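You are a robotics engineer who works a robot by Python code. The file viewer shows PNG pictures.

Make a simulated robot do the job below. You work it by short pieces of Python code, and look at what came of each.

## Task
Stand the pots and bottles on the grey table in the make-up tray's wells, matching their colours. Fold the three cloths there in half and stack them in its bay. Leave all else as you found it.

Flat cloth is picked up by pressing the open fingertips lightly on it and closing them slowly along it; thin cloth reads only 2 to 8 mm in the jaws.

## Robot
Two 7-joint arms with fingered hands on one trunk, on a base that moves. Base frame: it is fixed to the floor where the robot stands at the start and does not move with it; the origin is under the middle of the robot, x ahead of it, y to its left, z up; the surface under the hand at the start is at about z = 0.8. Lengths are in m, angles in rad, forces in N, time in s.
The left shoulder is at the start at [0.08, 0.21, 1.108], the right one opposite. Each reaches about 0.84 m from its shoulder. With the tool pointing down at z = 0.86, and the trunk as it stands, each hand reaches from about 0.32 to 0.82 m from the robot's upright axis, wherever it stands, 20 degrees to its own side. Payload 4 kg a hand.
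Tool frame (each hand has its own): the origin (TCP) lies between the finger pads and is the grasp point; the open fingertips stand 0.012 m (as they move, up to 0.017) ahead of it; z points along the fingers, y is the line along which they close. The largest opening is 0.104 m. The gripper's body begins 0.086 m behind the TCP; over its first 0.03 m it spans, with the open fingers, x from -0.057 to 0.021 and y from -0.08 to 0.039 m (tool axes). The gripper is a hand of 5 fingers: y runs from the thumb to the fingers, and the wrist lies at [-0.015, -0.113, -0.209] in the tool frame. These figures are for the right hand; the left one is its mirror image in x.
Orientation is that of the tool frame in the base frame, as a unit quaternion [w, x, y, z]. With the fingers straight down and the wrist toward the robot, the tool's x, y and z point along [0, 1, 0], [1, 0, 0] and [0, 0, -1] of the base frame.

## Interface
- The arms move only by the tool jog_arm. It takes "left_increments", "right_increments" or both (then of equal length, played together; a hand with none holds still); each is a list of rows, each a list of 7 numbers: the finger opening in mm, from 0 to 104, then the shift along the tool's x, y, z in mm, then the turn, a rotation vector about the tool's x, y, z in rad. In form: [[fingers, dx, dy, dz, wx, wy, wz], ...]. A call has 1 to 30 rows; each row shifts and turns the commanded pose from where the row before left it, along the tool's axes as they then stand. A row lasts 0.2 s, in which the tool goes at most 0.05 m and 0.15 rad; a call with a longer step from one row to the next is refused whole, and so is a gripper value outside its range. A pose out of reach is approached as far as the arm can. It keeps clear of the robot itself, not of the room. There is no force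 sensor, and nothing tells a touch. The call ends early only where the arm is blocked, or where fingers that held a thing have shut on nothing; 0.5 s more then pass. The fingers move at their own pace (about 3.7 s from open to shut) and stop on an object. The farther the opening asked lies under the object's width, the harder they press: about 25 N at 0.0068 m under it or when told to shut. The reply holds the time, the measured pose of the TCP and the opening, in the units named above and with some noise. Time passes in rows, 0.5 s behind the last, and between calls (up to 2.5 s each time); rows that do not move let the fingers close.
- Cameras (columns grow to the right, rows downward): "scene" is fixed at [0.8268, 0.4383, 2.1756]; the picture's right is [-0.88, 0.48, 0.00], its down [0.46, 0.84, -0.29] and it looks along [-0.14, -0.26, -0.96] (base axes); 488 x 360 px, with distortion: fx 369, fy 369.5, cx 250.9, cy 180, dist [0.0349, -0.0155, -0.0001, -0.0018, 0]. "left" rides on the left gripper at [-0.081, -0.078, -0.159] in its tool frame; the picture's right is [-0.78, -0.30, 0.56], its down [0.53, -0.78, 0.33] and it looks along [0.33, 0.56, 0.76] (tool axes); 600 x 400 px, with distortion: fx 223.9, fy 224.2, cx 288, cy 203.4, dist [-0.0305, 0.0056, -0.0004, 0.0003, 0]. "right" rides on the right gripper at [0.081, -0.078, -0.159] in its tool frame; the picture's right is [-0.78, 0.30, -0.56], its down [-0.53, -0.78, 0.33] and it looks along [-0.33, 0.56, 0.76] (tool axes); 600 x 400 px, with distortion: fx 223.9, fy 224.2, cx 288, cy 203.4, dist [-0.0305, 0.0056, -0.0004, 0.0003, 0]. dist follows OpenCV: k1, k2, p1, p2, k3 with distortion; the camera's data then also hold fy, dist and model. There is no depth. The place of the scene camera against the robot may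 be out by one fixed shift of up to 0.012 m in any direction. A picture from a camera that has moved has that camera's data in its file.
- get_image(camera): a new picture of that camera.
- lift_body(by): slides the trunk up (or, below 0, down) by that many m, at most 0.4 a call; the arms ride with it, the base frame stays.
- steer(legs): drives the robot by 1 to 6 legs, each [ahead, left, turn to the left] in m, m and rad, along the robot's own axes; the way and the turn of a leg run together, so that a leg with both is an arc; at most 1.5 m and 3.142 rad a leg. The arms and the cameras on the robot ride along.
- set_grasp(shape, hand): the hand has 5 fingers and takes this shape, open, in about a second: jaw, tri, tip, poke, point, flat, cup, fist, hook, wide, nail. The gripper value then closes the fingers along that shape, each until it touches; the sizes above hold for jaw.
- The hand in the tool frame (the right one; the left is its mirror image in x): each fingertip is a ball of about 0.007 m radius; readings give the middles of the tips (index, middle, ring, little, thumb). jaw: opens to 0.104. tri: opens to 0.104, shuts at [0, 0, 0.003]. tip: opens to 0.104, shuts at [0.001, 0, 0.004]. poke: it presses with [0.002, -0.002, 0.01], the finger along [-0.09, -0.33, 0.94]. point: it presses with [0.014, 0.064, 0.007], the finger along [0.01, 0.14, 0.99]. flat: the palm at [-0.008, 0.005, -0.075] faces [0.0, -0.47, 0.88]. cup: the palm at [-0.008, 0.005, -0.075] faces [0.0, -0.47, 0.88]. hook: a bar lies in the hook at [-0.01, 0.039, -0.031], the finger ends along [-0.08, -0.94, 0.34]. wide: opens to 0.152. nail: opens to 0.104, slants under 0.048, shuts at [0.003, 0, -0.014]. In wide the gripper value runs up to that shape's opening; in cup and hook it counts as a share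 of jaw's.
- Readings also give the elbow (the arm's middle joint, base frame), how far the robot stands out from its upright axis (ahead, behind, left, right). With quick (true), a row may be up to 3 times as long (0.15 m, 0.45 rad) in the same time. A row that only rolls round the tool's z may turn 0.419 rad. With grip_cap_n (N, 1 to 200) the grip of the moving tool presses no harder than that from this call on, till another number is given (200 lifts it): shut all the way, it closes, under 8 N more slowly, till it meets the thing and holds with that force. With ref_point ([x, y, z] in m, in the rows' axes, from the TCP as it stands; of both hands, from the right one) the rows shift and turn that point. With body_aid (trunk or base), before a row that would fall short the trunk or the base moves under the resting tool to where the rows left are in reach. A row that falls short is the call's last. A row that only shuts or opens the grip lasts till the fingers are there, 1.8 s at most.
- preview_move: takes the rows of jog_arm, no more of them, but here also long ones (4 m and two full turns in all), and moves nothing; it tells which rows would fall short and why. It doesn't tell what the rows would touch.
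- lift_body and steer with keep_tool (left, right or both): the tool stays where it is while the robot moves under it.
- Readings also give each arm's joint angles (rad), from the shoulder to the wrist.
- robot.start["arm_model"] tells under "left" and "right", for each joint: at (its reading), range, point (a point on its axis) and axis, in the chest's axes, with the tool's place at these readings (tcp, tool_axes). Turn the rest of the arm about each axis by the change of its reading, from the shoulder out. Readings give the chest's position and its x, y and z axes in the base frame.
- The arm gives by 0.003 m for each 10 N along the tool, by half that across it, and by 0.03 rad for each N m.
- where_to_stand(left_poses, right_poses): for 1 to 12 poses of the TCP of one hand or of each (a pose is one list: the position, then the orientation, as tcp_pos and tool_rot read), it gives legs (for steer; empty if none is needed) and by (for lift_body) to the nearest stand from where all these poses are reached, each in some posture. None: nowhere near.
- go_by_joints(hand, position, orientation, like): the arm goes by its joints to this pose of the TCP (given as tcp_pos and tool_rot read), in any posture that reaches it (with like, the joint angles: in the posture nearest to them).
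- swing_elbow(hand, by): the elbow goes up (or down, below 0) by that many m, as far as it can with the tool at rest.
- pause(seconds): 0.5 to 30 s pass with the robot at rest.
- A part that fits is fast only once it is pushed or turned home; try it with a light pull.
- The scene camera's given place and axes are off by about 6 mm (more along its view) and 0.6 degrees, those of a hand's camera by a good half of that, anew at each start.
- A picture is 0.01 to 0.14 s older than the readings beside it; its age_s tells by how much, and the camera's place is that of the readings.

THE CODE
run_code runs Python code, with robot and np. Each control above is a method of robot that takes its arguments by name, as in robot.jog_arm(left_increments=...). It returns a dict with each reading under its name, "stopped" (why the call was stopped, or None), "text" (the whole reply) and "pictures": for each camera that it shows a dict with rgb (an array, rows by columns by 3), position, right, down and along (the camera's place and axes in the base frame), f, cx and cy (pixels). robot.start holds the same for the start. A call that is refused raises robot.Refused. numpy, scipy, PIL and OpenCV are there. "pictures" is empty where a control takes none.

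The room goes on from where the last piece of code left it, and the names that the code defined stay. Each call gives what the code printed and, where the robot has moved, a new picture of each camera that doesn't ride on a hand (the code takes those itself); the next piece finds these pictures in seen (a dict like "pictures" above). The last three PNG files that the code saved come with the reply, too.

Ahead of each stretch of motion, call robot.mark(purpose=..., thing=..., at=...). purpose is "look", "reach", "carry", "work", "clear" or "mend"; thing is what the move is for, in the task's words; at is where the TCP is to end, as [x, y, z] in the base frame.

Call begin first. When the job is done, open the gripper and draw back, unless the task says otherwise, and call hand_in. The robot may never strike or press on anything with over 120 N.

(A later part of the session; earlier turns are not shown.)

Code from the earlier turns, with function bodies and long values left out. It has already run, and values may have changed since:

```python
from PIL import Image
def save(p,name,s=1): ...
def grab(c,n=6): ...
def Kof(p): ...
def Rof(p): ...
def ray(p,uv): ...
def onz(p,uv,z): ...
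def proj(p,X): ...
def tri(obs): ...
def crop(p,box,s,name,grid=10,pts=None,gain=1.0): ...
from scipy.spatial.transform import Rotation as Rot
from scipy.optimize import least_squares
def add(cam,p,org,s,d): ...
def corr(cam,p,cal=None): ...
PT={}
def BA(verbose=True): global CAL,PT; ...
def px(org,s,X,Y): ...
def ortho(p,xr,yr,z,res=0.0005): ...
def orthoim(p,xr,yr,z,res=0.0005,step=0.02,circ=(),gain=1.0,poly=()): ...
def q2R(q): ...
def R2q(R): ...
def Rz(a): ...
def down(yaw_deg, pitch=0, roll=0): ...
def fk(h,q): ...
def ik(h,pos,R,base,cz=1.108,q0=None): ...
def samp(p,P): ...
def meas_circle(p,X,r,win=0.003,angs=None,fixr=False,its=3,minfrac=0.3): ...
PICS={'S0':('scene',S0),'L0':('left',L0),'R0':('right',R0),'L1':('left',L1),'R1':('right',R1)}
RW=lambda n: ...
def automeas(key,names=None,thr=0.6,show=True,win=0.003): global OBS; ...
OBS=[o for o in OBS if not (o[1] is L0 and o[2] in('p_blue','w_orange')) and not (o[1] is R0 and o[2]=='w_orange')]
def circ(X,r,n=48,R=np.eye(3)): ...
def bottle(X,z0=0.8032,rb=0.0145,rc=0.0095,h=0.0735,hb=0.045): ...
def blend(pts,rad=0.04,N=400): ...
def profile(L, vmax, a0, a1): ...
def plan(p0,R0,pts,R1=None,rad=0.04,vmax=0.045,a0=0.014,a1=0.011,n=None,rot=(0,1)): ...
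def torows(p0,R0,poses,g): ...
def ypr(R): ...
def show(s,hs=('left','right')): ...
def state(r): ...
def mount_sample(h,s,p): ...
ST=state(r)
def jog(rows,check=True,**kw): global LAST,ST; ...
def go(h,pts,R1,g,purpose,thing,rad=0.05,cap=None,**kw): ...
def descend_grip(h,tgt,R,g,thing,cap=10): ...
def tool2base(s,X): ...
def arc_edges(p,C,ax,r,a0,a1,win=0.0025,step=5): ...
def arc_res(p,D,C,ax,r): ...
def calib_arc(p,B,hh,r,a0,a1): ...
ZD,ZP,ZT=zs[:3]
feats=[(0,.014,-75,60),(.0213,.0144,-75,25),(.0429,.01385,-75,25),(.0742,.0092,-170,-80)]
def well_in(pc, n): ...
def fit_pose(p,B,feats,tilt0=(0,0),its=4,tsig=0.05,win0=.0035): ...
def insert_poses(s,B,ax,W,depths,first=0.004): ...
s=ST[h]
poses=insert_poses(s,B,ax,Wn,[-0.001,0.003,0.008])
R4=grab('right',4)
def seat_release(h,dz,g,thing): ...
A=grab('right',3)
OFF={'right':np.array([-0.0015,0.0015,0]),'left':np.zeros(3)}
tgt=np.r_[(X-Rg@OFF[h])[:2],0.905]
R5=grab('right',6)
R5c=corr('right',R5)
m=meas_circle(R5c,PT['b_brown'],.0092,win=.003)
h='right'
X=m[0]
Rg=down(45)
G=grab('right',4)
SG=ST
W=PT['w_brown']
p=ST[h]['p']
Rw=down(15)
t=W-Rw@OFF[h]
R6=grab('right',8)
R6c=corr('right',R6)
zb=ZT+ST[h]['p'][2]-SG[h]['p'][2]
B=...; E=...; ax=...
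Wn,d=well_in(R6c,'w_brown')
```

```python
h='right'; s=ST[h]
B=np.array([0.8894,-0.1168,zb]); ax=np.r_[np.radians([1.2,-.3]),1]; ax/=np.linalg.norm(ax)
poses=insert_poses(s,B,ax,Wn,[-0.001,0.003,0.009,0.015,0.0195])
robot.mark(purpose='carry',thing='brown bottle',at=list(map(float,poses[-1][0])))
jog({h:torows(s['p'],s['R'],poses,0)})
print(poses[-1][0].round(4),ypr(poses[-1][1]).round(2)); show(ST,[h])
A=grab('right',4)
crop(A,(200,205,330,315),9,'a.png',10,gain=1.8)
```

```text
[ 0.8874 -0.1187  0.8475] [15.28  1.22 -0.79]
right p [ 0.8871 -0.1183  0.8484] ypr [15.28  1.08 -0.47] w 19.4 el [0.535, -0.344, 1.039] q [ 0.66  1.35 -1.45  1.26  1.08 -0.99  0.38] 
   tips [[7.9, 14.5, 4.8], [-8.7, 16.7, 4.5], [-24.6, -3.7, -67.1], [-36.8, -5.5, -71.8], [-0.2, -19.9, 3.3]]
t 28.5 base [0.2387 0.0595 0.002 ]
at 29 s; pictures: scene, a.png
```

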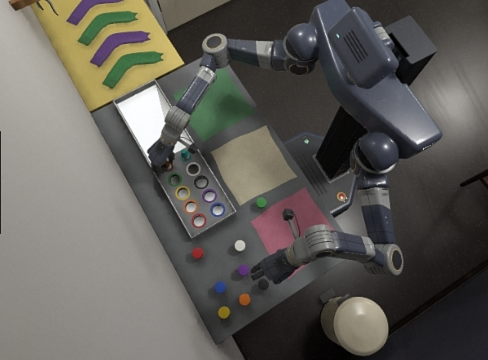

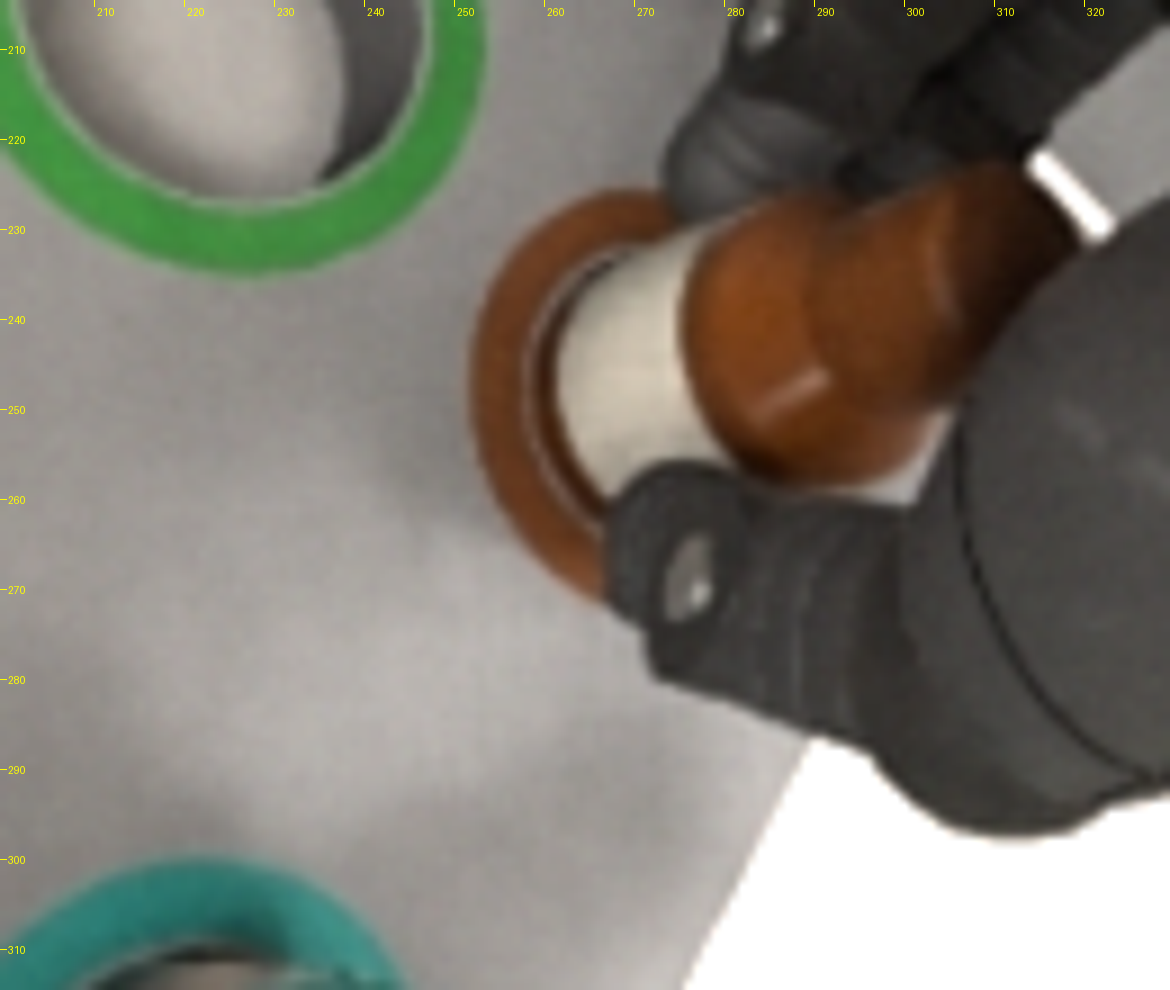

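```python
def pad(rows,n,front=0):
    z=lambda g:[g,0,0,0,0,0,0]
    rows=[z(rows[0][0])]*front+rows
    return rows+[z(rows[-1][0])]*(n-len(rows))
s=ST['right']
robot.mark(purpose='clear',thing='brown bottle',at=[0.66,-0.36,0.97])
jog({'right':[[46,0,0,0,0,0,0]]})
s=ST['right']; p=s['p']
rr=torows(s['p'],s['R'],plan(p,s['R'],[np.r_[p[:2],0.96],[0.66,-0.36,0.97]],down(3),rad=.05,rot=(.25,1)),46)
s=ST['left']; X=PT['p_green']; Rg=down(-16); OFF['left']=np.array([0.0005,0.001,0]); tgt=np.r_[(X-Rg@OFF['left'])[:2],0.875]
rl=torows(s['p'],s['R'],plan(s['p'],s['R'],[tgt+[0,0,.07],tgt],Rg,rad=.06),56)
n=max(len(rr),len(rl))
robot.mark(purpose='reach',thing='green pot',at=list(map(float,tgt)))
jog({'right':pad(rr,n),'left':pad(rl,n)}); show(ST)
L2=grab('left',6); PICS['L2']=('left',L2); mount_sample('left',ST,L2)
automeas('L2',[n for n in PT if n[:2] in('p_','w_') and n not in('w_teal','w_brown')])
save(L2,'a.png',2)
```

```text
left p [0.641  0.1776 0.8755] ypr [-16.01  -0.11   0.23] w 54.8 el [0.465, 0.492, 0.969] q [ 0.91  1.09 -1.45  2.25  0.73 -1.55  0.87] 
   tips [[-8.6, 34.9, 4.1], [9.4, 35.2, 2.8], [25.3, -6.6, -56.6], [36.2, -8.0, -62.1], [0.0, -34.8, 2.8]]
right p [ 0.6599 -0.3585  0.9714] ypr [ 2.75 -0.01 -0.32] w 45.6 el [0.279, -0.443, 1.058] q [ 1.63  1.43 -1.17  1.84  1.45 -1.35  0.11] 
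   tips [[9.4, 30.6, 3.6], [-8.9, 30.4, 3.6], [-24.9, -7.0, -55.0], [-36.8, -8.0, -62.2], [0.2, -30.7, 2.8]]
t 34.0 base [0.2387 0.0595 0.002 ]
L2 p_black [ 2.8 -2.2] r 17.4 0.38 REJ
L2 p_blue [ 3.3 -0.6] r 18.9 0.32 REJ
L2 p_green [-0.  -0.9] r 18.7 0.83 
L2 p_orange [-0.3 -3.4] r 19.7 0.28 REJ
L2 p_purple [0. 2.] r 18.6 0.4 REJ
L2 p_red [-2.1 -1. ] r 19.0 0.65 
L2 p_white [0.9 0.5] r 16.6 0.31 REJ
L2 p_yellow [-0.4 -0.9] r 17.2 0.38 REJ
L2 w_black [-0.5 -0.2] r 26.8 1.0 
L2 w_blue [-0.5 -0.7] r 26.9 1.0 
L2 w_green [-0.8  0.1] r 27.1 1.0 
L2 w_orange [-0.7 -0.7] r 27.8 0.54 REJ
L2 w_purple [-0.6 -0.4] r 26.9 1.0 
L2 w_red [-0.9 -0.6] r 26.7 1.0 
L2 w_white [-0.6  0.1] r 27.5 1.0 
L2 w_yellow [-0.9 -0.2] r 27.7 1.0
at 34 s; pictures: scene, a.png
```

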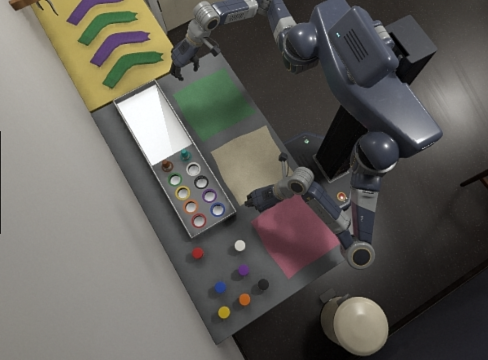

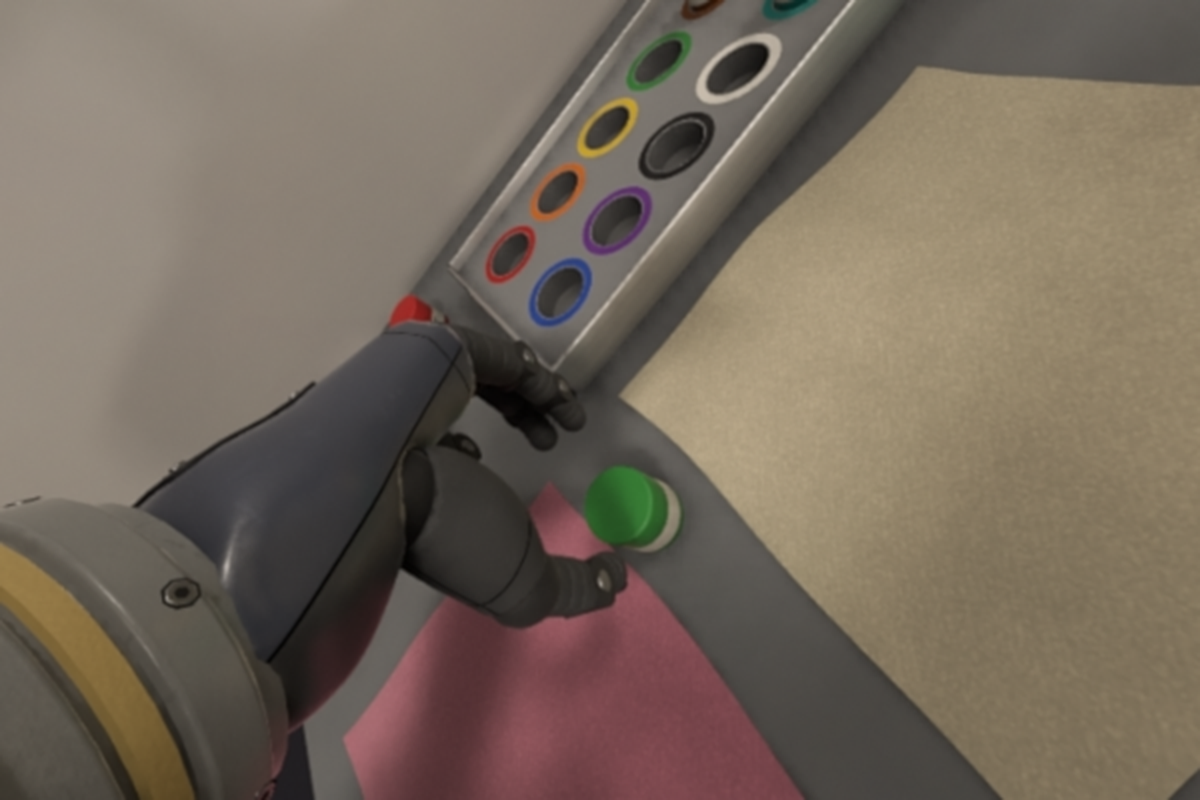

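```python
OBS=[o for o in OBS if not (o[1] is L2 and o[2]=='p_red')]
automeas('R6',[n for n in PT if n[0]=='w' and n!='w_teal'],show=False)
zs=BA(False); ZD,ZP,ZT=zs[:3]; ZF=ZD-.02
L2c=corr('left',L2)
m=meas_circle(L2c,PT['p_green'],.0187,win=.002); print(m,PT['p_green'])
B=np.r_[m[0][:2],ZT]; EE=[]
for f in[(0,.019,-80,80),(.004,.019,-70,70),(.018,.019,-80,80),(.038,.0187,0,355)]:
    hh,rr,e,E=calib_arc(L2c,B,*f); print(f,round(hh*1000,2),round(rr*1000,2),round(e*1000,2)); EE.append(E)
crop(L2,(280,220,355,290),14,'a.png',10,gain=1.8,pts=proj(L2c,np.vstack(EE)))
crop(L2,(280,220,355,290),14,'b.png',10,gain=1.8,pts=proj(L2c,np.vstack([circ(B,.019),circ(B+[0,0,.038],.019)])))
```

```text
zs [0.8272 0.8413 0.8032 0.8361] [0.002  0.002  0.0021 0.0022] cost 21.288075562023604
scene [-0.0047 -0.0032  0.0007  0.0068 -0.002   0.0077]
left [ 0.0002 -0.      0.0002 -0.0043  0.0011 -0.0026]
right [ 0.0001  0.0011 -0.0012  0.0012 -0.0026  0.0073]
(array([0.64231851, 0.1781834 , 0.84120831]), np.float64(0.018791075432585742), np.float64(0.875), np.float64(0.00011181620481124852)) [0.64230842 0.17854085 0.84120831]
(0, 0.019, -80, 80) 6.65 19.48 0.06
(0.004, 0.019, -70, 70) 6.41 19.39 0.01
(0.018, 0.019, -80, 80) 20.65 19.1 0.12
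(0.038, 0.0187, 0, 355) 37.99 18.78 0.13
at 34 s; pictures: a.png, b.png
```

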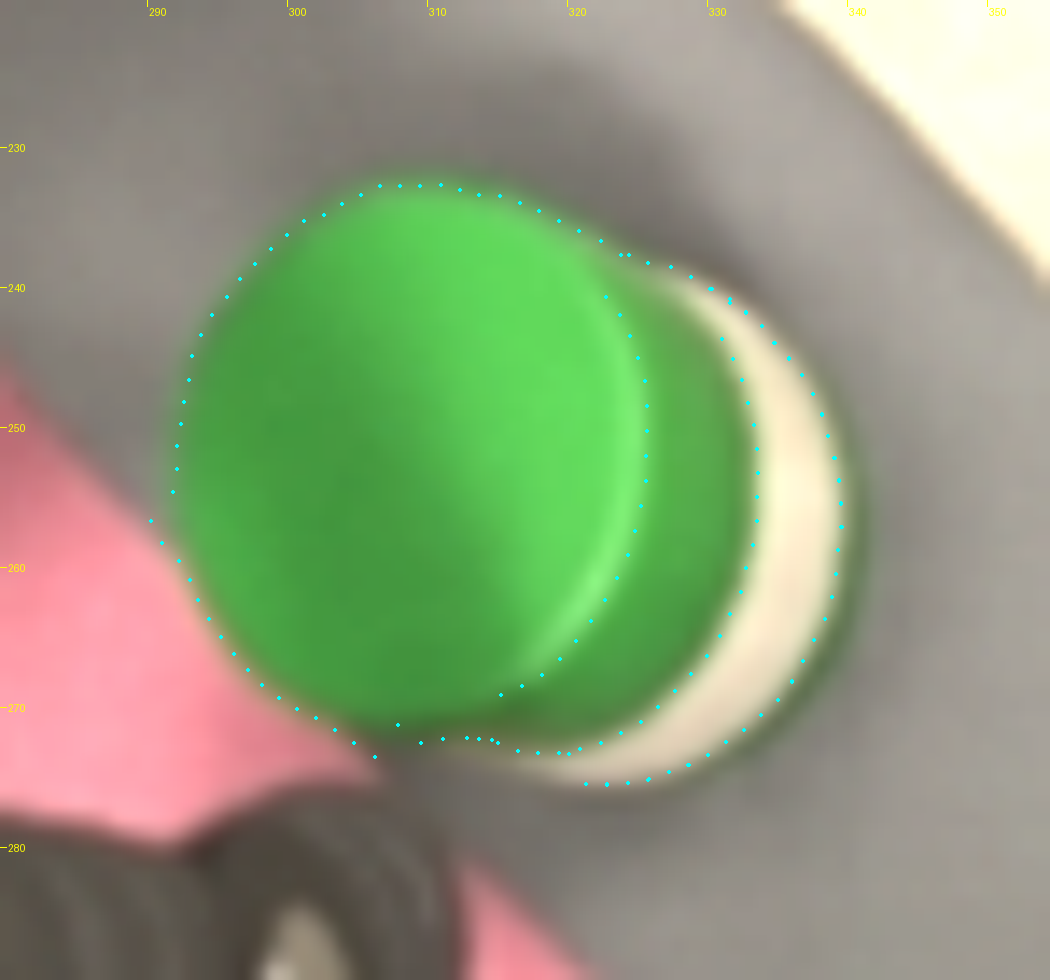

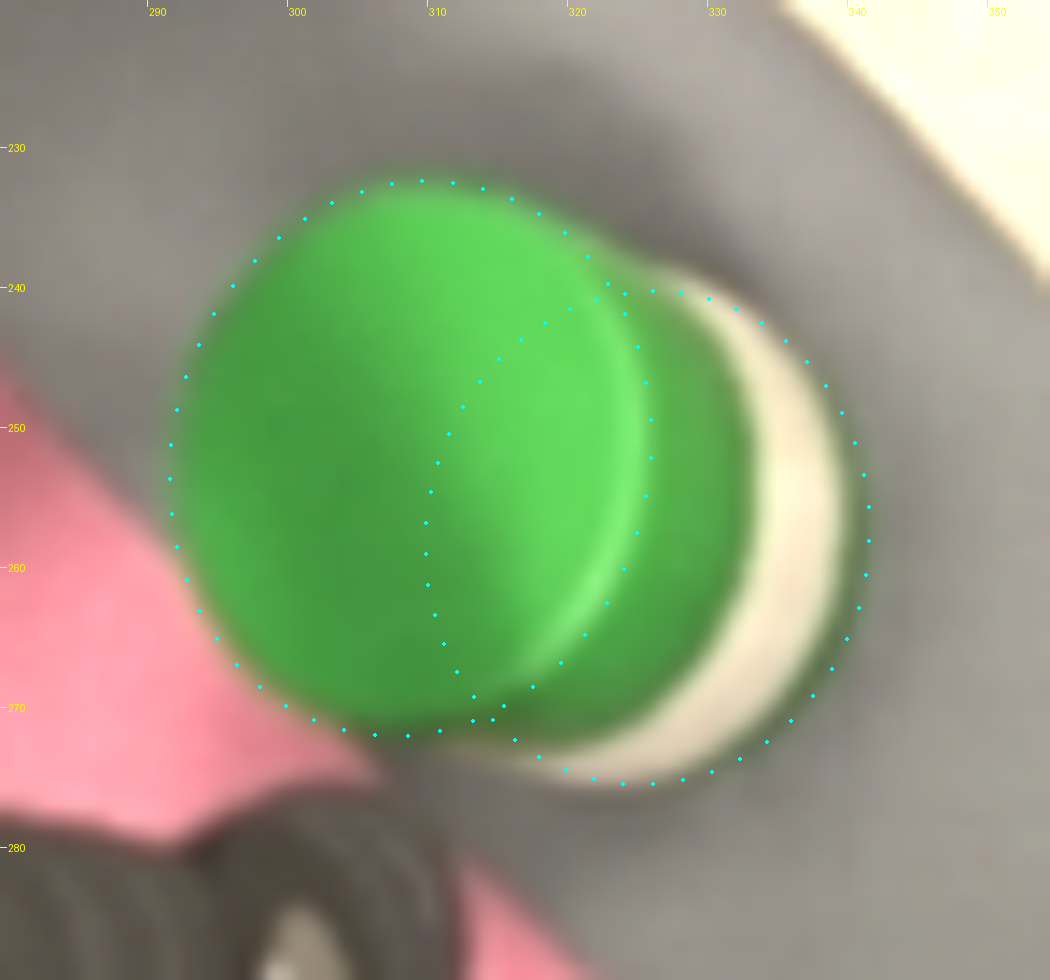

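```python
ZG=0.837
FP=[(.0064,.0194,-60,70),(.02065,.0191,-35,70),(.038,.0188,-30,150)]
def pick_carry(c,X,yaw_g,yaw_w,zc=0.895):
    global SG,G
    h='left';Rg=down(yaw_g)
    descend_grip(h,np.r_[(X-Rg@OFF[h])[:2],ZG],Rg,56,c+' pot'); show(ST,[h])
    G=grab(h,3); SG=ST
    assert 0.026<ST[h]['w']<0.040
    W=PT['w_'+c]; p=ST[h]['p']; Rw=down(yaw_w); t=W-Rw@OFF[h]
    go(h,[np.r_[p[:2],zc],np.r_[t[:2],zc],np.r_[t[:2],ZG+ZD-ZT+0.008]],Rw,0,'carry',c+' pot',rad=.03,rot=(.08,.92))
    show(ST,[h])
def measure_pot(c,fs=None):
    global HP,HB,Hax,HW
    h='left'; HP=grab(h,8); pc=corr(h,HP); s=ST[h]; fs=fs or FP
    zb=ZT+s['p'][2]-SG[h]['p'][2]; B0=np.r_[(s['p']+s['R']@OFF[h])[:2],zb]
    for f,ts in((fs[:1],.003),(fs[:-1],.05),(fs,.05)):
        B,ax,e,E=fit_pose(pc,B0,f,tsig=ts); print(B.round(4),np.degrees(ax[:2]).round(2),e,((B+ax*.030-s['p'])@s['R']*1000).round(1))
    HB,Hax=B,ax
    HW,d=well_in(pc,'w_'+c); print('well',HW.round(4),d,'error mm',((HB-HW)*1000).round(1))
    crop(HP,(260,195,380,305),9,'a.png',10,gain=1.8,pts=proj(pc,np.vstack([E,circ(HW,.0272)])))
pick_carry('green',m[0],-16,-28)
measure_pot('green')
```

```text
left p [0.6408 0.1781 0.837 ] ypr [-15.85   0.02  -0.16] w 32.7 el [0.442, 0.495, 0.951] q [ 0.99  1.02 -1.61  2.22  0.6  -1.44  0.86] 
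   tips [[-9.2, 21.9, 4.0], [9.0, 21.5, 3.4], [25.5, -6.5, -60.5], [36.2, -7.4, -67.6], [-0.1, -23.6, 2.8]]
t 37.0 base [0.2387 0.0595 0.002 ]
left p [ 0.8849 -0.0596  0.869 ] ypr [-27.9   -0.06  -0.1 ] w 31.3 el [0.609, 0.246, 1.042] q [-0.15  1.37 -1.21  0.77  0.92 -1.08  0.43] 
   tips [[-9.2, 21.9, 4.0], [8.9, 22.7, 4.0], [24.4, -5.2, -66.1], [37.1, -5.9, -71.0], [-1.2, -23.8, 3.1]]
t 39.9 base [0.2387 0.0595 0.002 ]
[ 0.8856 -0.0597  0.8352] [0.01 0.  ] [0.01] [0.2 0.7 3.8]
[ 0.8858 -0.0596  0.8352] [-0.58 -0.84] [-0.01, 0.01] [-0.1  0.7  3.8]
[ 0.8856 -0.0596  0.8352] [-0.11 -0.85] [-0.01, 0.1, 0.0] [-0.1  0.8  3.8]
well [ 0.8858 -0.0598  0.8272] [[-0.1, -0.6], [-0.1, -0.5], [-0.1, -0.7], [-0.2, -0.8], [-0.1, -0.4], [-0.1, -0.5], [-0.5, -0.5]] error mm [-0.2  0.2  8. ]
at 40 s; pictures: scene, a.png
```

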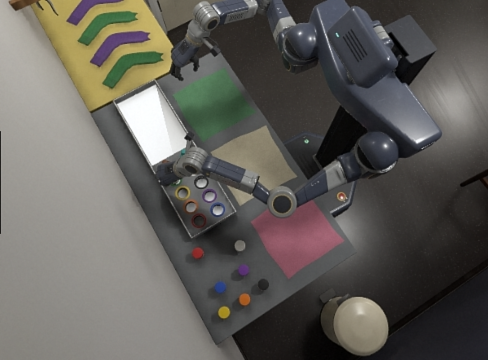

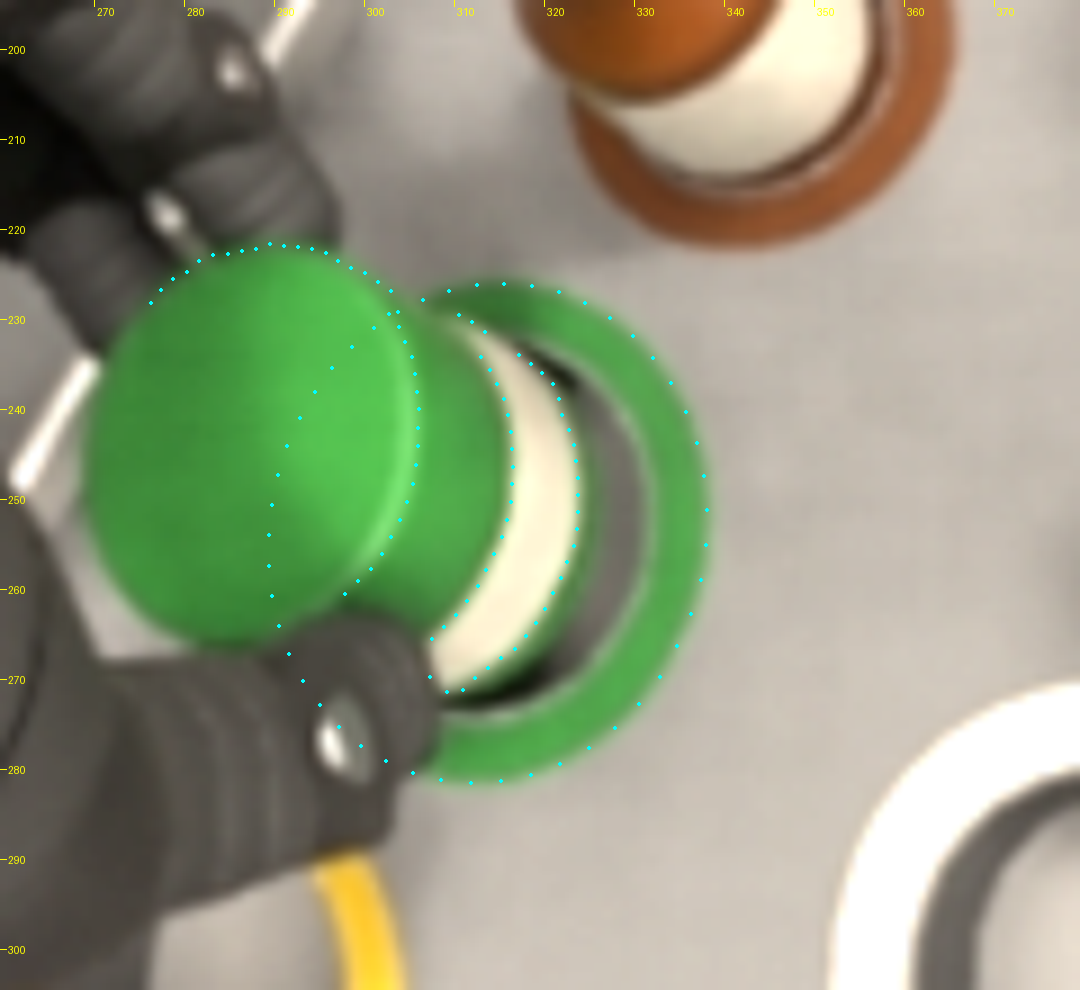

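```python
def insert(c,depth=0.019):
    h='left'; s=ST[h]
    ax=Hax.copy()
    if np.degrees(np.linalg.norm(ax[:2]))<1.0: ax=np.array([0,0,1.])
    poses=insert_poses(s,HB,ax,HW,[-0.001,0.003,0.009,0.015,depth])
    robot.mark(purpose='carry',thing=c+' pot',at=list(map(float,poses[-1][0])))
    jog({h:torows(s['p'],s['R'],poses,0)})
    print('aim',poses[-1][0].round(4),ypr(poses[-1][1]).round(2)); show(ST,[h])
    A=grab(h,4); pc=corr(h,A); s2=ST[h]
    Bp=s2['p']+s2['R']@s['R'].T@(HB-s['p'])
    top=Bp+[0,0,.038]
    m=meas_circle(pc,top,.0188,win=.003,fixr=True); sh=(m[0]-top)*1000
    print('top shift in hand mm',sh.round(1),'top minus well',((m[0]-HW)*1000).round(1),'dz',round((s2['p'][2]-poses[-1][0][2])*1000,1))
    crop(A,(250,195,370,305),6,'b.png',10,gain=1.8,pts=proj(pc,circ(np.r_[HW[:2],ZF+.038],.0188)))
    return np.linalg.norm(sh)<1.6 and abs(s2['p'][2]-poses[-1][0][2])<0.0025
print(insert('green'))
```

```text
aim [ 0.8851 -0.0598  0.842 ] [-27.9   -0.06  -0.1 ]
left p [ 0.8863 -0.0592  0.8431] ypr [-27.74  -0.     0.  ] w 31.3 el [0.606, 0.245, 1.029] q [-0.15  1.33 -1.21  0.75  0.89 -1.02  0.43] 
   tips [[-9.2, 21.9, 4.0], [8.7, 21.6, 2.8], [24.4, -5.2, -66.1], [37.1, -5.9, -71.0], [-0.5, -24.7, 2.8]]
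t 41.6 base [0.2387 0.0595 0.002 ]
top shift in hand mm [ 0.2 -0.3  0. ] top minus well [ 1.5  0.3 20.1] dz 1.1
True
at 42 s; pictures: scene, b.png
```

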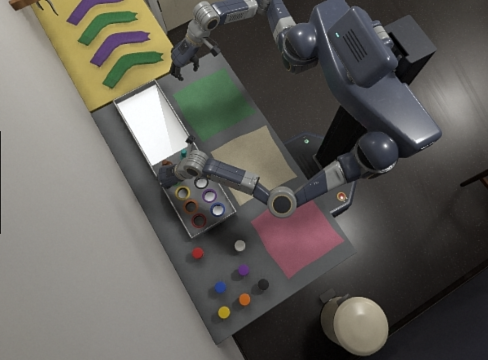

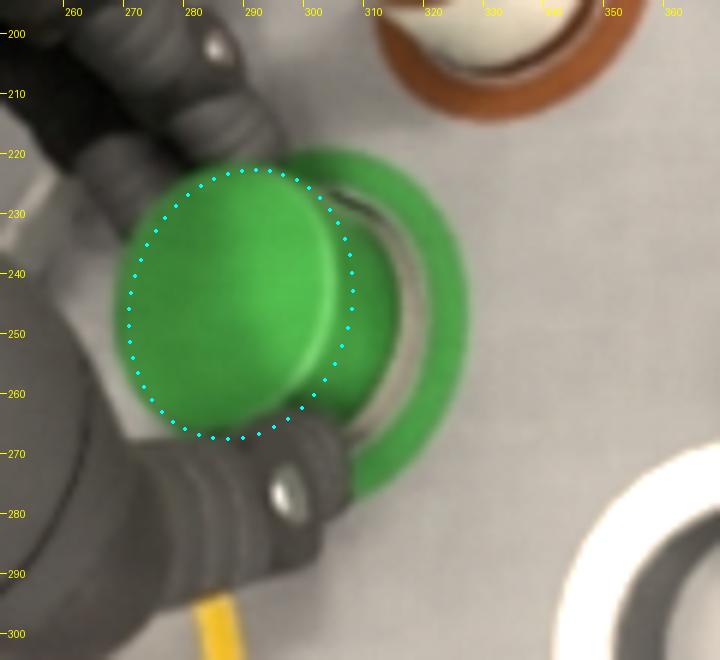

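```python
OFF['left']=np.array([0.0,0.0008,0])
def release_next(cprev,c,yaw):
    h='left'; p=ST[h]['p']
    robot.mark(purpose='clear',thing=cprev+' pot',at=list(map(float,p)))
    jog({h:[[47,0,0,0,0,0,0]]})
    A=grab(h,3); pc=corr(h,A); top=np.r_[HW[:2],ZF+.038]
    m=meas_circle(pc,top,.0188,win=.003,fixr=True); print(cprev,'seated top offset',((m[0]-top)*1000).round(1))
    crop(A,(250,195,370,305),5,'c.png',10,gain=1.8,pts=proj(pc,circ(top,.0188)))
    X=PT['p_'+c]; Rg=down(yaw); tgt=np.r_[(X-Rg@OFF[h])[:2],0.868]; p=ST[h]['p']
    go(h,[np.r_[p[:2],0.897],np.r_[tgt[:2],0.897],tgt],Rg,56,'reach',c+' pot',rad=.03,rot=(.1,.92))
    A=grab(h,5); pc=corr(h,A)
    m=meas_circle(pc,X,.0188,win=.003,fixr=True); print(c,'offset from map',((m[0]-X)*1000).round(1),round(m[2],2))
    assert np.linalg.norm(m[0]-X)<.004 and m[2]>.5
    return m[0],A
X,PG=release_next('green','white',0)
pc=corr('left',PG)
for f in[(0,.019,-60,70),(.0064,.0194,-60,70),(.02065,.0191,-60,70),(.038,.0188,0,355)]:
    hh,rr,e,E=calib_arc(pc,np.r_[X[:2],ZT],*f); print(f,round(hh*1000,2),round(rr*1000,2),round(e*1000,2))
crop(PG,(270,210,360,295),8,'b.png',10,gain=1.3,pts=proj(pc,np.vstack([circ(X,.0188),circ(np.r_[X[:2],ZT],.019)])))
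pick_carry('white',X,0,-30)
FW=[(0,.019,-60,70),(.038,.0188,-30,150)]
measure_pot('white',FW)
```

```text
green seated top offset [2.9 0.6 0. ]
white offset from map [-0.3  0.1  0. ] 0.83
(0, 0.019, -60, 70) 1.01 19.05 0.12
(0.0064, 0.0194, -60, 70) 1.07 19.08 0.11
(0.02065, 0.0191, -60, 70) 39.7 25.24 0.98
(0.038, 0.0188, 0, 355) 38.12 19.05 0.12
left p [0.7853 0.2796 0.8376] ypr [0.   0.16 0.  ] w 29.7 el [0.459, 0.494, 0.965] q [ 0.93  1.09 -1.37  1.73  0.7  -1.31  0.7 ] 
   tips [[-9.3, 22.4, 4.0], [9.9, 20.9, 4.5], [25.5, -6.1, -59.7], [36.1, -7.8, -65.6], [0.4, -24.3, 2.9]]
t 48.5 base [0.2387 0.0595 0.002 ]
left p [ 0.8067 -0.0638  0.8687] ypr [-29.9   -0.21  -0.14] w 28.9 el [0.605, 0.283, 1.024] q [-0.02  1.31 -1.27  1.18  0.83 -1.2   0.65] 
   tips [[-8.5, 21.3, 4.5], [9.9, 20.9, 4.5], [24.3, -3.7, -65.0], [36.8, -5.9, -71.2], [0.4, -24.3, 2.9]]
t 51.4 base [0.2387 0.0595 0.002 ]
[ 0.8048 -0.0641  0.8343] [0.01 0.01] [0.02] [-1.2 -1.5  4.4]
[ 0.8047 -0.0642  0.8343] [1.23 1.01] [-0.01] [-0.6 -1.3  4.4]
[ 0.8048 -0.064   0.8343] [-0.05 -0.41] [-0.01, -0.09] [-1.3 -1.5  4.4]
well [ 0.806  -0.0643  0.8272] [[0.0, -0.7], [-0.0, -0.7], [-0.2, -0.8], [0.0, -0.7], [-0.2, -1.0], [0.1, -0.6], [-0.3, -0.9]] error mm [-1.2  0.2  7.1]
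at 51 s; pictures: scene, c.png, b.png, a.png
```

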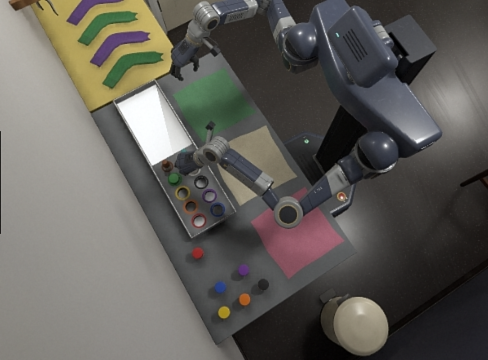

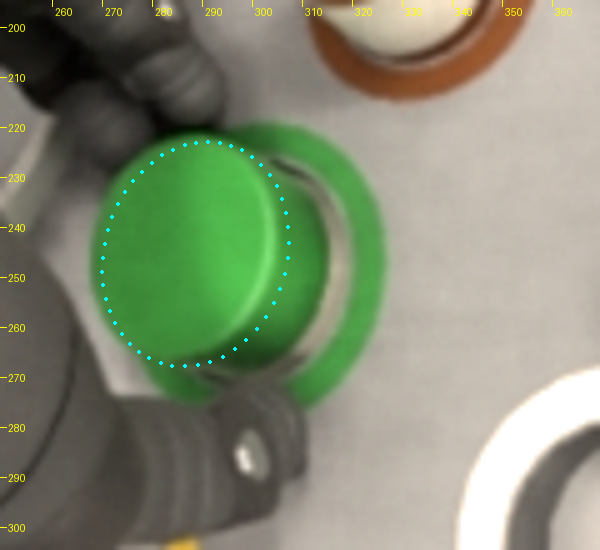

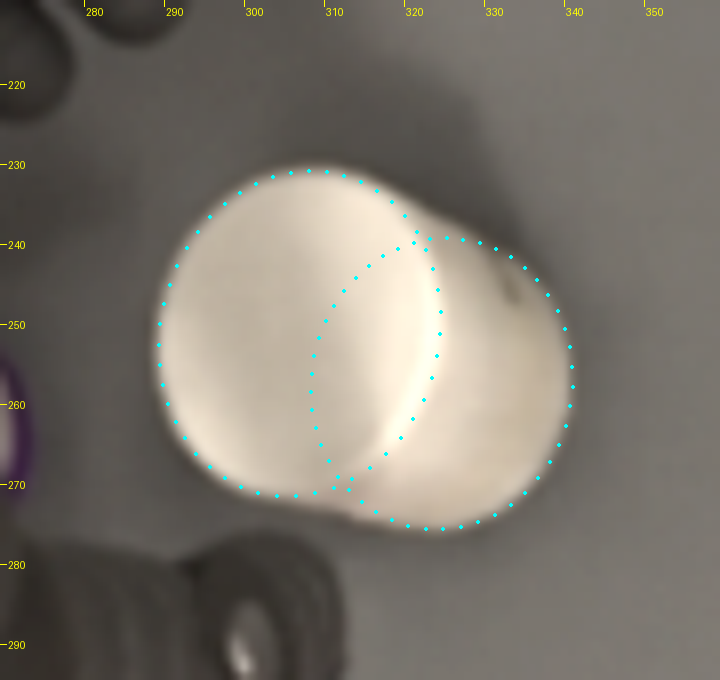

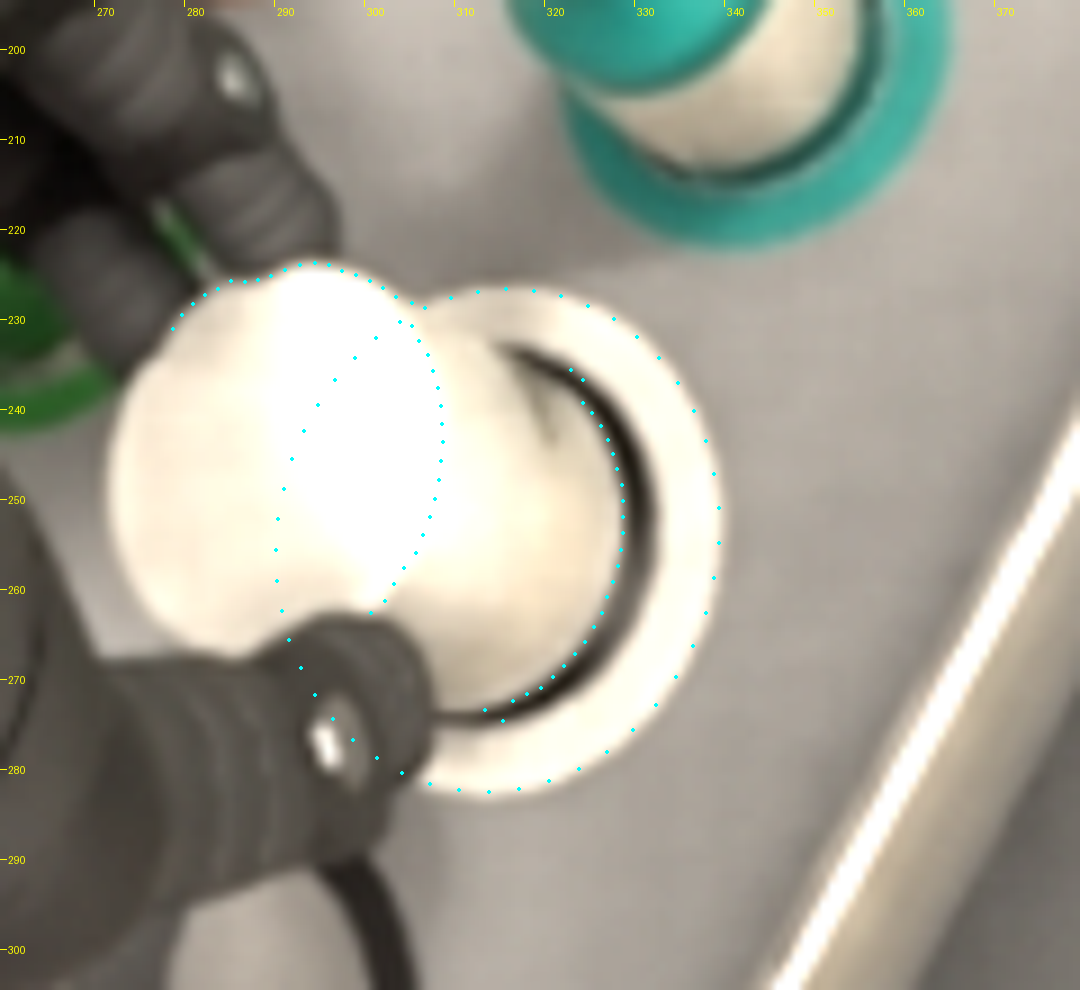

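```python
h='left'
Gc=corr(h,G); s=SG[h]
B,ax,e,E=fit_pose(Gc,np.r_[X[:2],ZT],FW); print('at grasp',B.round(4),X.round(4),np.degrees(ax[:2]).round(2),e,((B+ax*.03-s['p'])@s['R']*1000).round(1))
for dz in(-.004,-.002,0,.002):
    zb=ZT+ST[h]['p'][2]-SG[h]['p'][2]+dz; pc=corr(h,HP)
    B,ax,e,E=fit_pose(pc,np.r_[HB[:2],zb],FW); print(dz,B.round(4),np.degrees(ax[:2]).round(2),e)
a=Image.fromarray(G['rgb'][195:305,260:380]).resize((720,660),Image.BICUBIC);b=Image.fromarray(HP['rgb'][195:305,260:380]).resize((720,660),Image.BICUBIC)
im=Image.new('RGB',(1440,660));im.paste(a,(0,0));im.paste(b,(720,0));im.save('a.png')
save(PG,'b.png',2)
S2=grab('scene',10); S2c=corr('scene',S2)
print('green top, scene',meas_circle(S2c,np.r_[PT['w_green'][:2],ZF+.038],.0185,win=.003),PT['w_green'])
```

```text
at grasp [0.7863 0.2805 0.8032] [0.786  0.2802 0.8413] [ 0.4  -0.87] [0.02, -0.02] [0.5 1.2 4.4]
-0.004 [ 0.8021 -0.0653  0.8303] [5.96 1.68] [0.0, 0.1]
-0.002 [ 0.8014 -0.0655  0.8323] [5.41 1.78] [0.01, 0.0]
0 [ 0.8048 -0.064   0.8343] [-0.1  -0.41] [0.02, -0.06]
0.002 [ 0.8019 -0.0632  0.8363] [ 2.09 -1.74] [-0.13, -0.01]
green top, scene (array([ 0.88733631, -0.05908469,  0.8452484 ]), np.float64(0.017806046288519197), np.float64(0.7777777777777778), np.float64(0.00030659837653351785)) [ 0.88600575 -0.05922569  0.82723919]
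at 51 s; pictures: a.png, b.png
```

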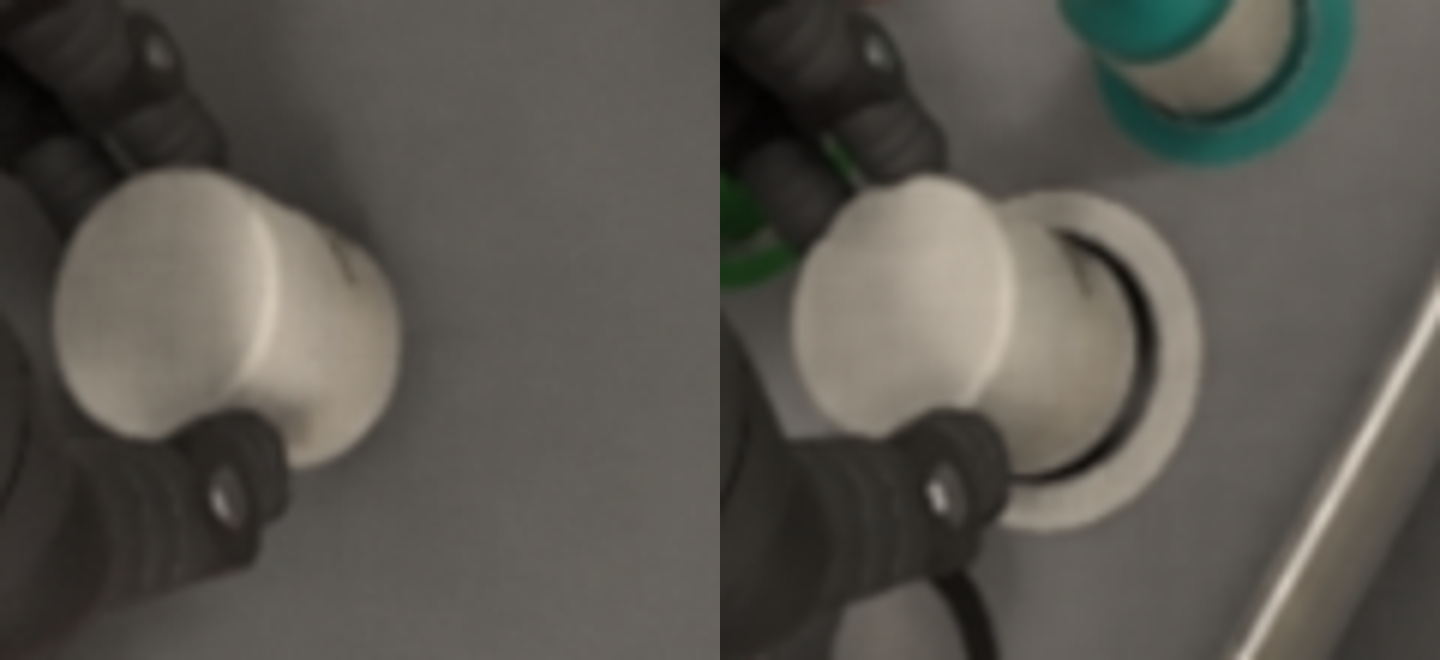

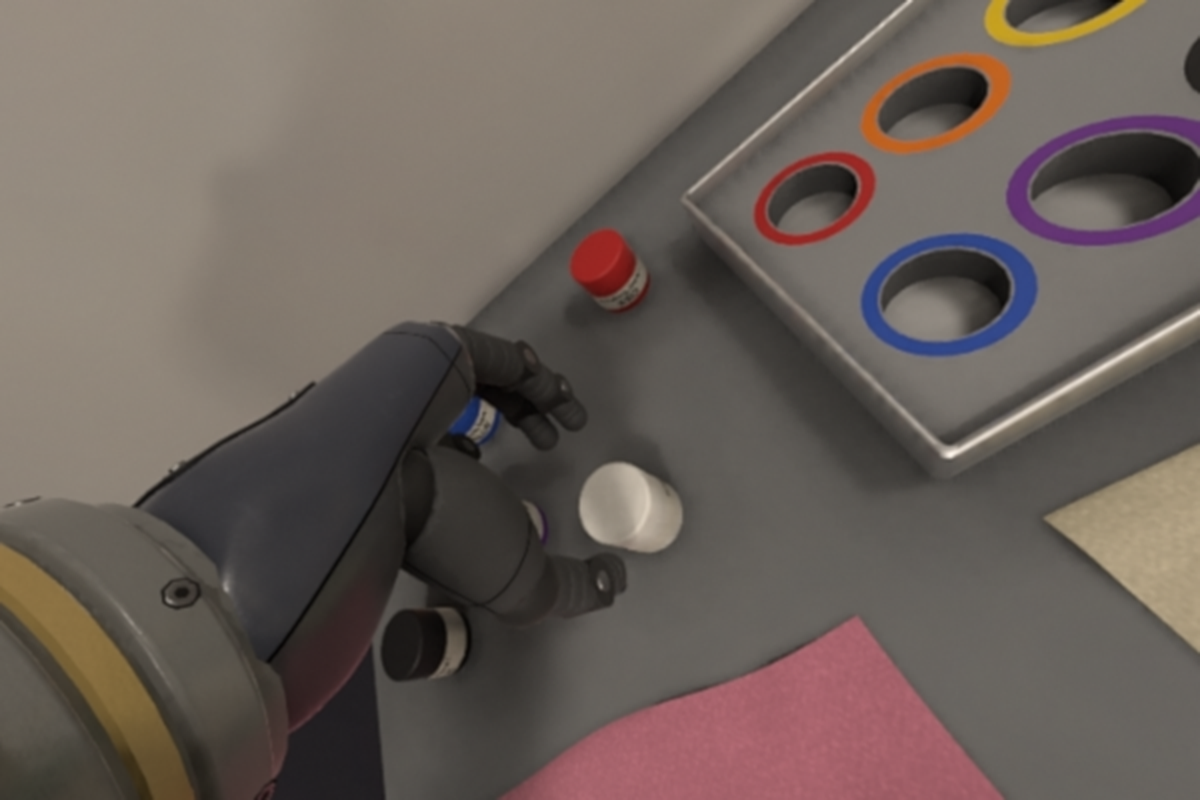

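```python
h='left'
up=np.array([0,0,1.])
def rfit(p,C,r,rngs):
    C=np.array(C,float)
    for it in range(3):
        D=np.vstack([arc_edges(p,C,up,r,a,b,win=.003 if it==0 else .0015,step=3)[0] for a,b in rngs])
        s=least_squares(lambda x:arc_res(p,D,np.r_[x[:2],C[2]],up,x[2]),[C[0],C[1],r],loss='cauchy',f_scale=.0002,x_scale=.001); C[:2]=s.x[:2]; r=s.x[2]
    return C,r,np.median(abs(s.fun))
pc=corr(h,HP); Gc=corr(h,G)
zb=ZT+ST[h]['p'][2]-SG[h]['p'][2]
for rngs in([(-30,95),(175,265)],[(60,95),(175,280)]):
    C0,r0,e0=rfit(Gc,np.r_[X[:2],ZT+.038],.019,rngs); C1,r1,e1=rfit(pc,np.r_[HB[:2],zb+.038],.019,rngs)
    d=(pc['position'][2]-C1[2])*(r0/r1-1)
    print(round(r0*1000,2),round(r1*1000,2),round(e0*1000,2),round(e1*1000,2),'slip mm',round(d*1000,1))
for dz in(-.007,-.005,-.003,0):
    Ct=rfit(pc,np.r_[HB[:2]-dz*np.array([.6,.2]),zb+.038+dz],.019,[(-30,95),(175,265)])
    Bb,_,e,E=fit_pose(pc,np.r_[HB[:2]-dz*np.array([.55,.2]),zb+dz],[(0.001,.01905,-60,55)],tsig=.001,win0=.0012)
    print(dz,'top',((Ct[0]-HW)*1000).round(1),round(Ct[1]*1000,2),'bottom',((Bb-HW)*1000).round(1),'in hand',((Ct[0]-ST[h]['p'])@ST[h]['R']*1000).round(1))
print('in hand at grasp',((C0-SG[h]['p'])@SG[h]['R']*1000).round(1))
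crop(HP,(260,205,350,295),12,'a.png',10,gain=1.15)
```

```text
19.07 18.39 0.08 0.08 slip mm 5.7
19.1 18.44 0.06 0.08 slip mm 5.5
-0.007 top [ 3.3  0.9 38.1] 19.23 bottom [1.6 1.  0.1] in hand [1.7 2.  3.4]
-0.005 top [ 1.9  0.5 40.1] 18.99 bottom [0.7 0.7 2.1] in hand [0.7 1.  1.4]
-0.003 top [ 0.6  0.1 42.1] 18.75 bottom [-0.2  0.5  4.1] in hand [-0.4  0.  -0.6]
0 top [-1.5 -0.5 45.1] 18.39 bottom [-1.5  0.1  7.1] in hand [-1.9 -1.5 -3.6]
in hand at grasp [ 0.5  1.  -3.6]
at 51 s; pictures: a.png
```

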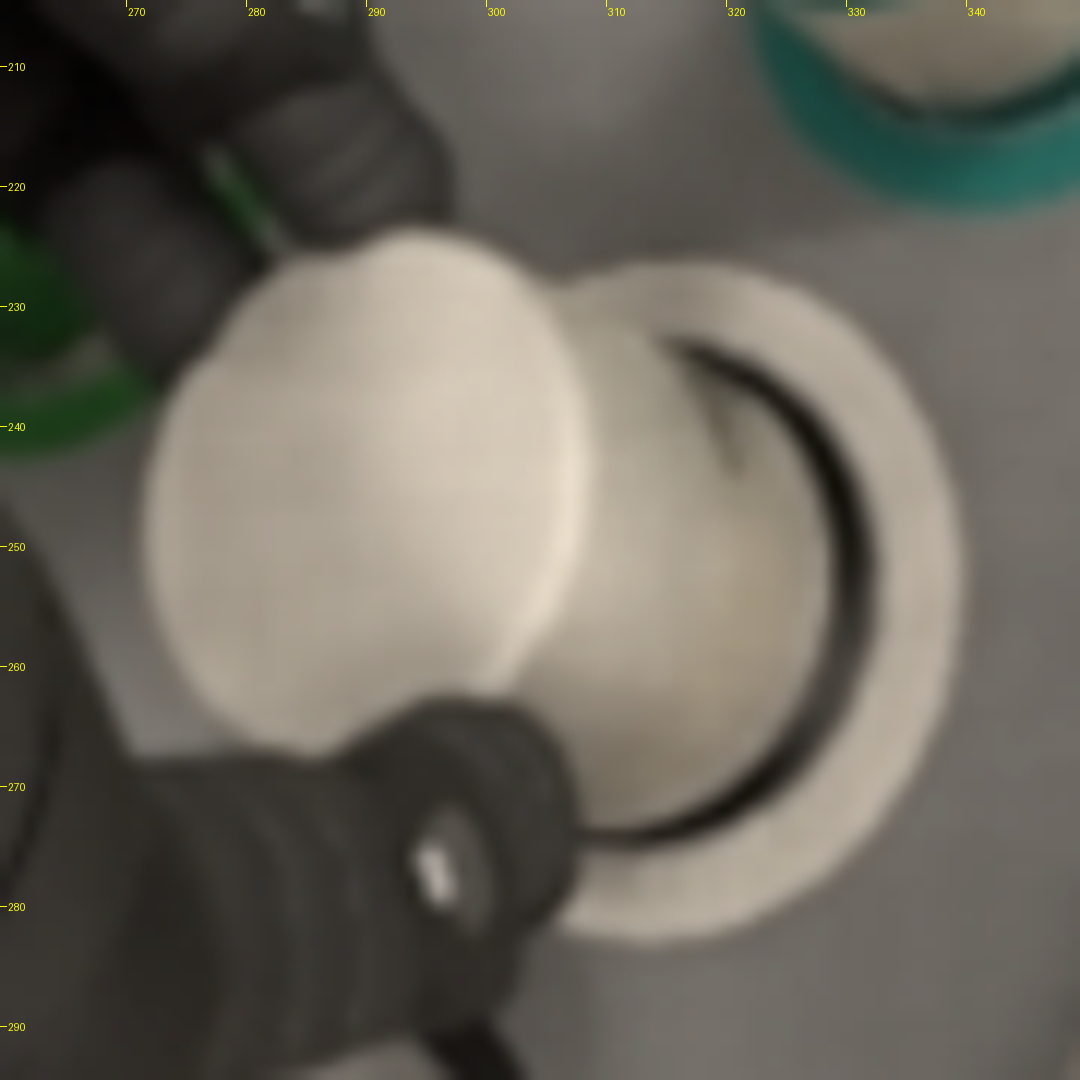

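```python
HB=HW+np.array([.0011,.00065,.002]); Hax=np.array([0,0,1.])
print(insert('white',0.0185))
```

```text
aim [ 0.8056 -0.0644  0.8483] [-29.9   -0.21  -0.14]
left p [ 0.8059 -0.0643  0.8485] ypr [-29.74  -0.21  -0.14] w 28.9 el [0.602, 0.283, 1.013] q [-0.02  1.27 -1.29  1.17  0.8  -1.17  0.66] 
   tips [[-8.5, 21.3, 4.5], [9.9, 20.9, 4.5], [24.3, -3.7, -65.0], [36.8, -5.9, -71.2], [0.4, -24.3, 2.9]]
t 53.0 base [0.2387 0.0595 0.002 ]
top shift in hand mm [1.1 0.  0. ] top minus well [ 1.4  0.2 19.8] dz 0.2
True
at 53 s; pictures: scene, b.png
```

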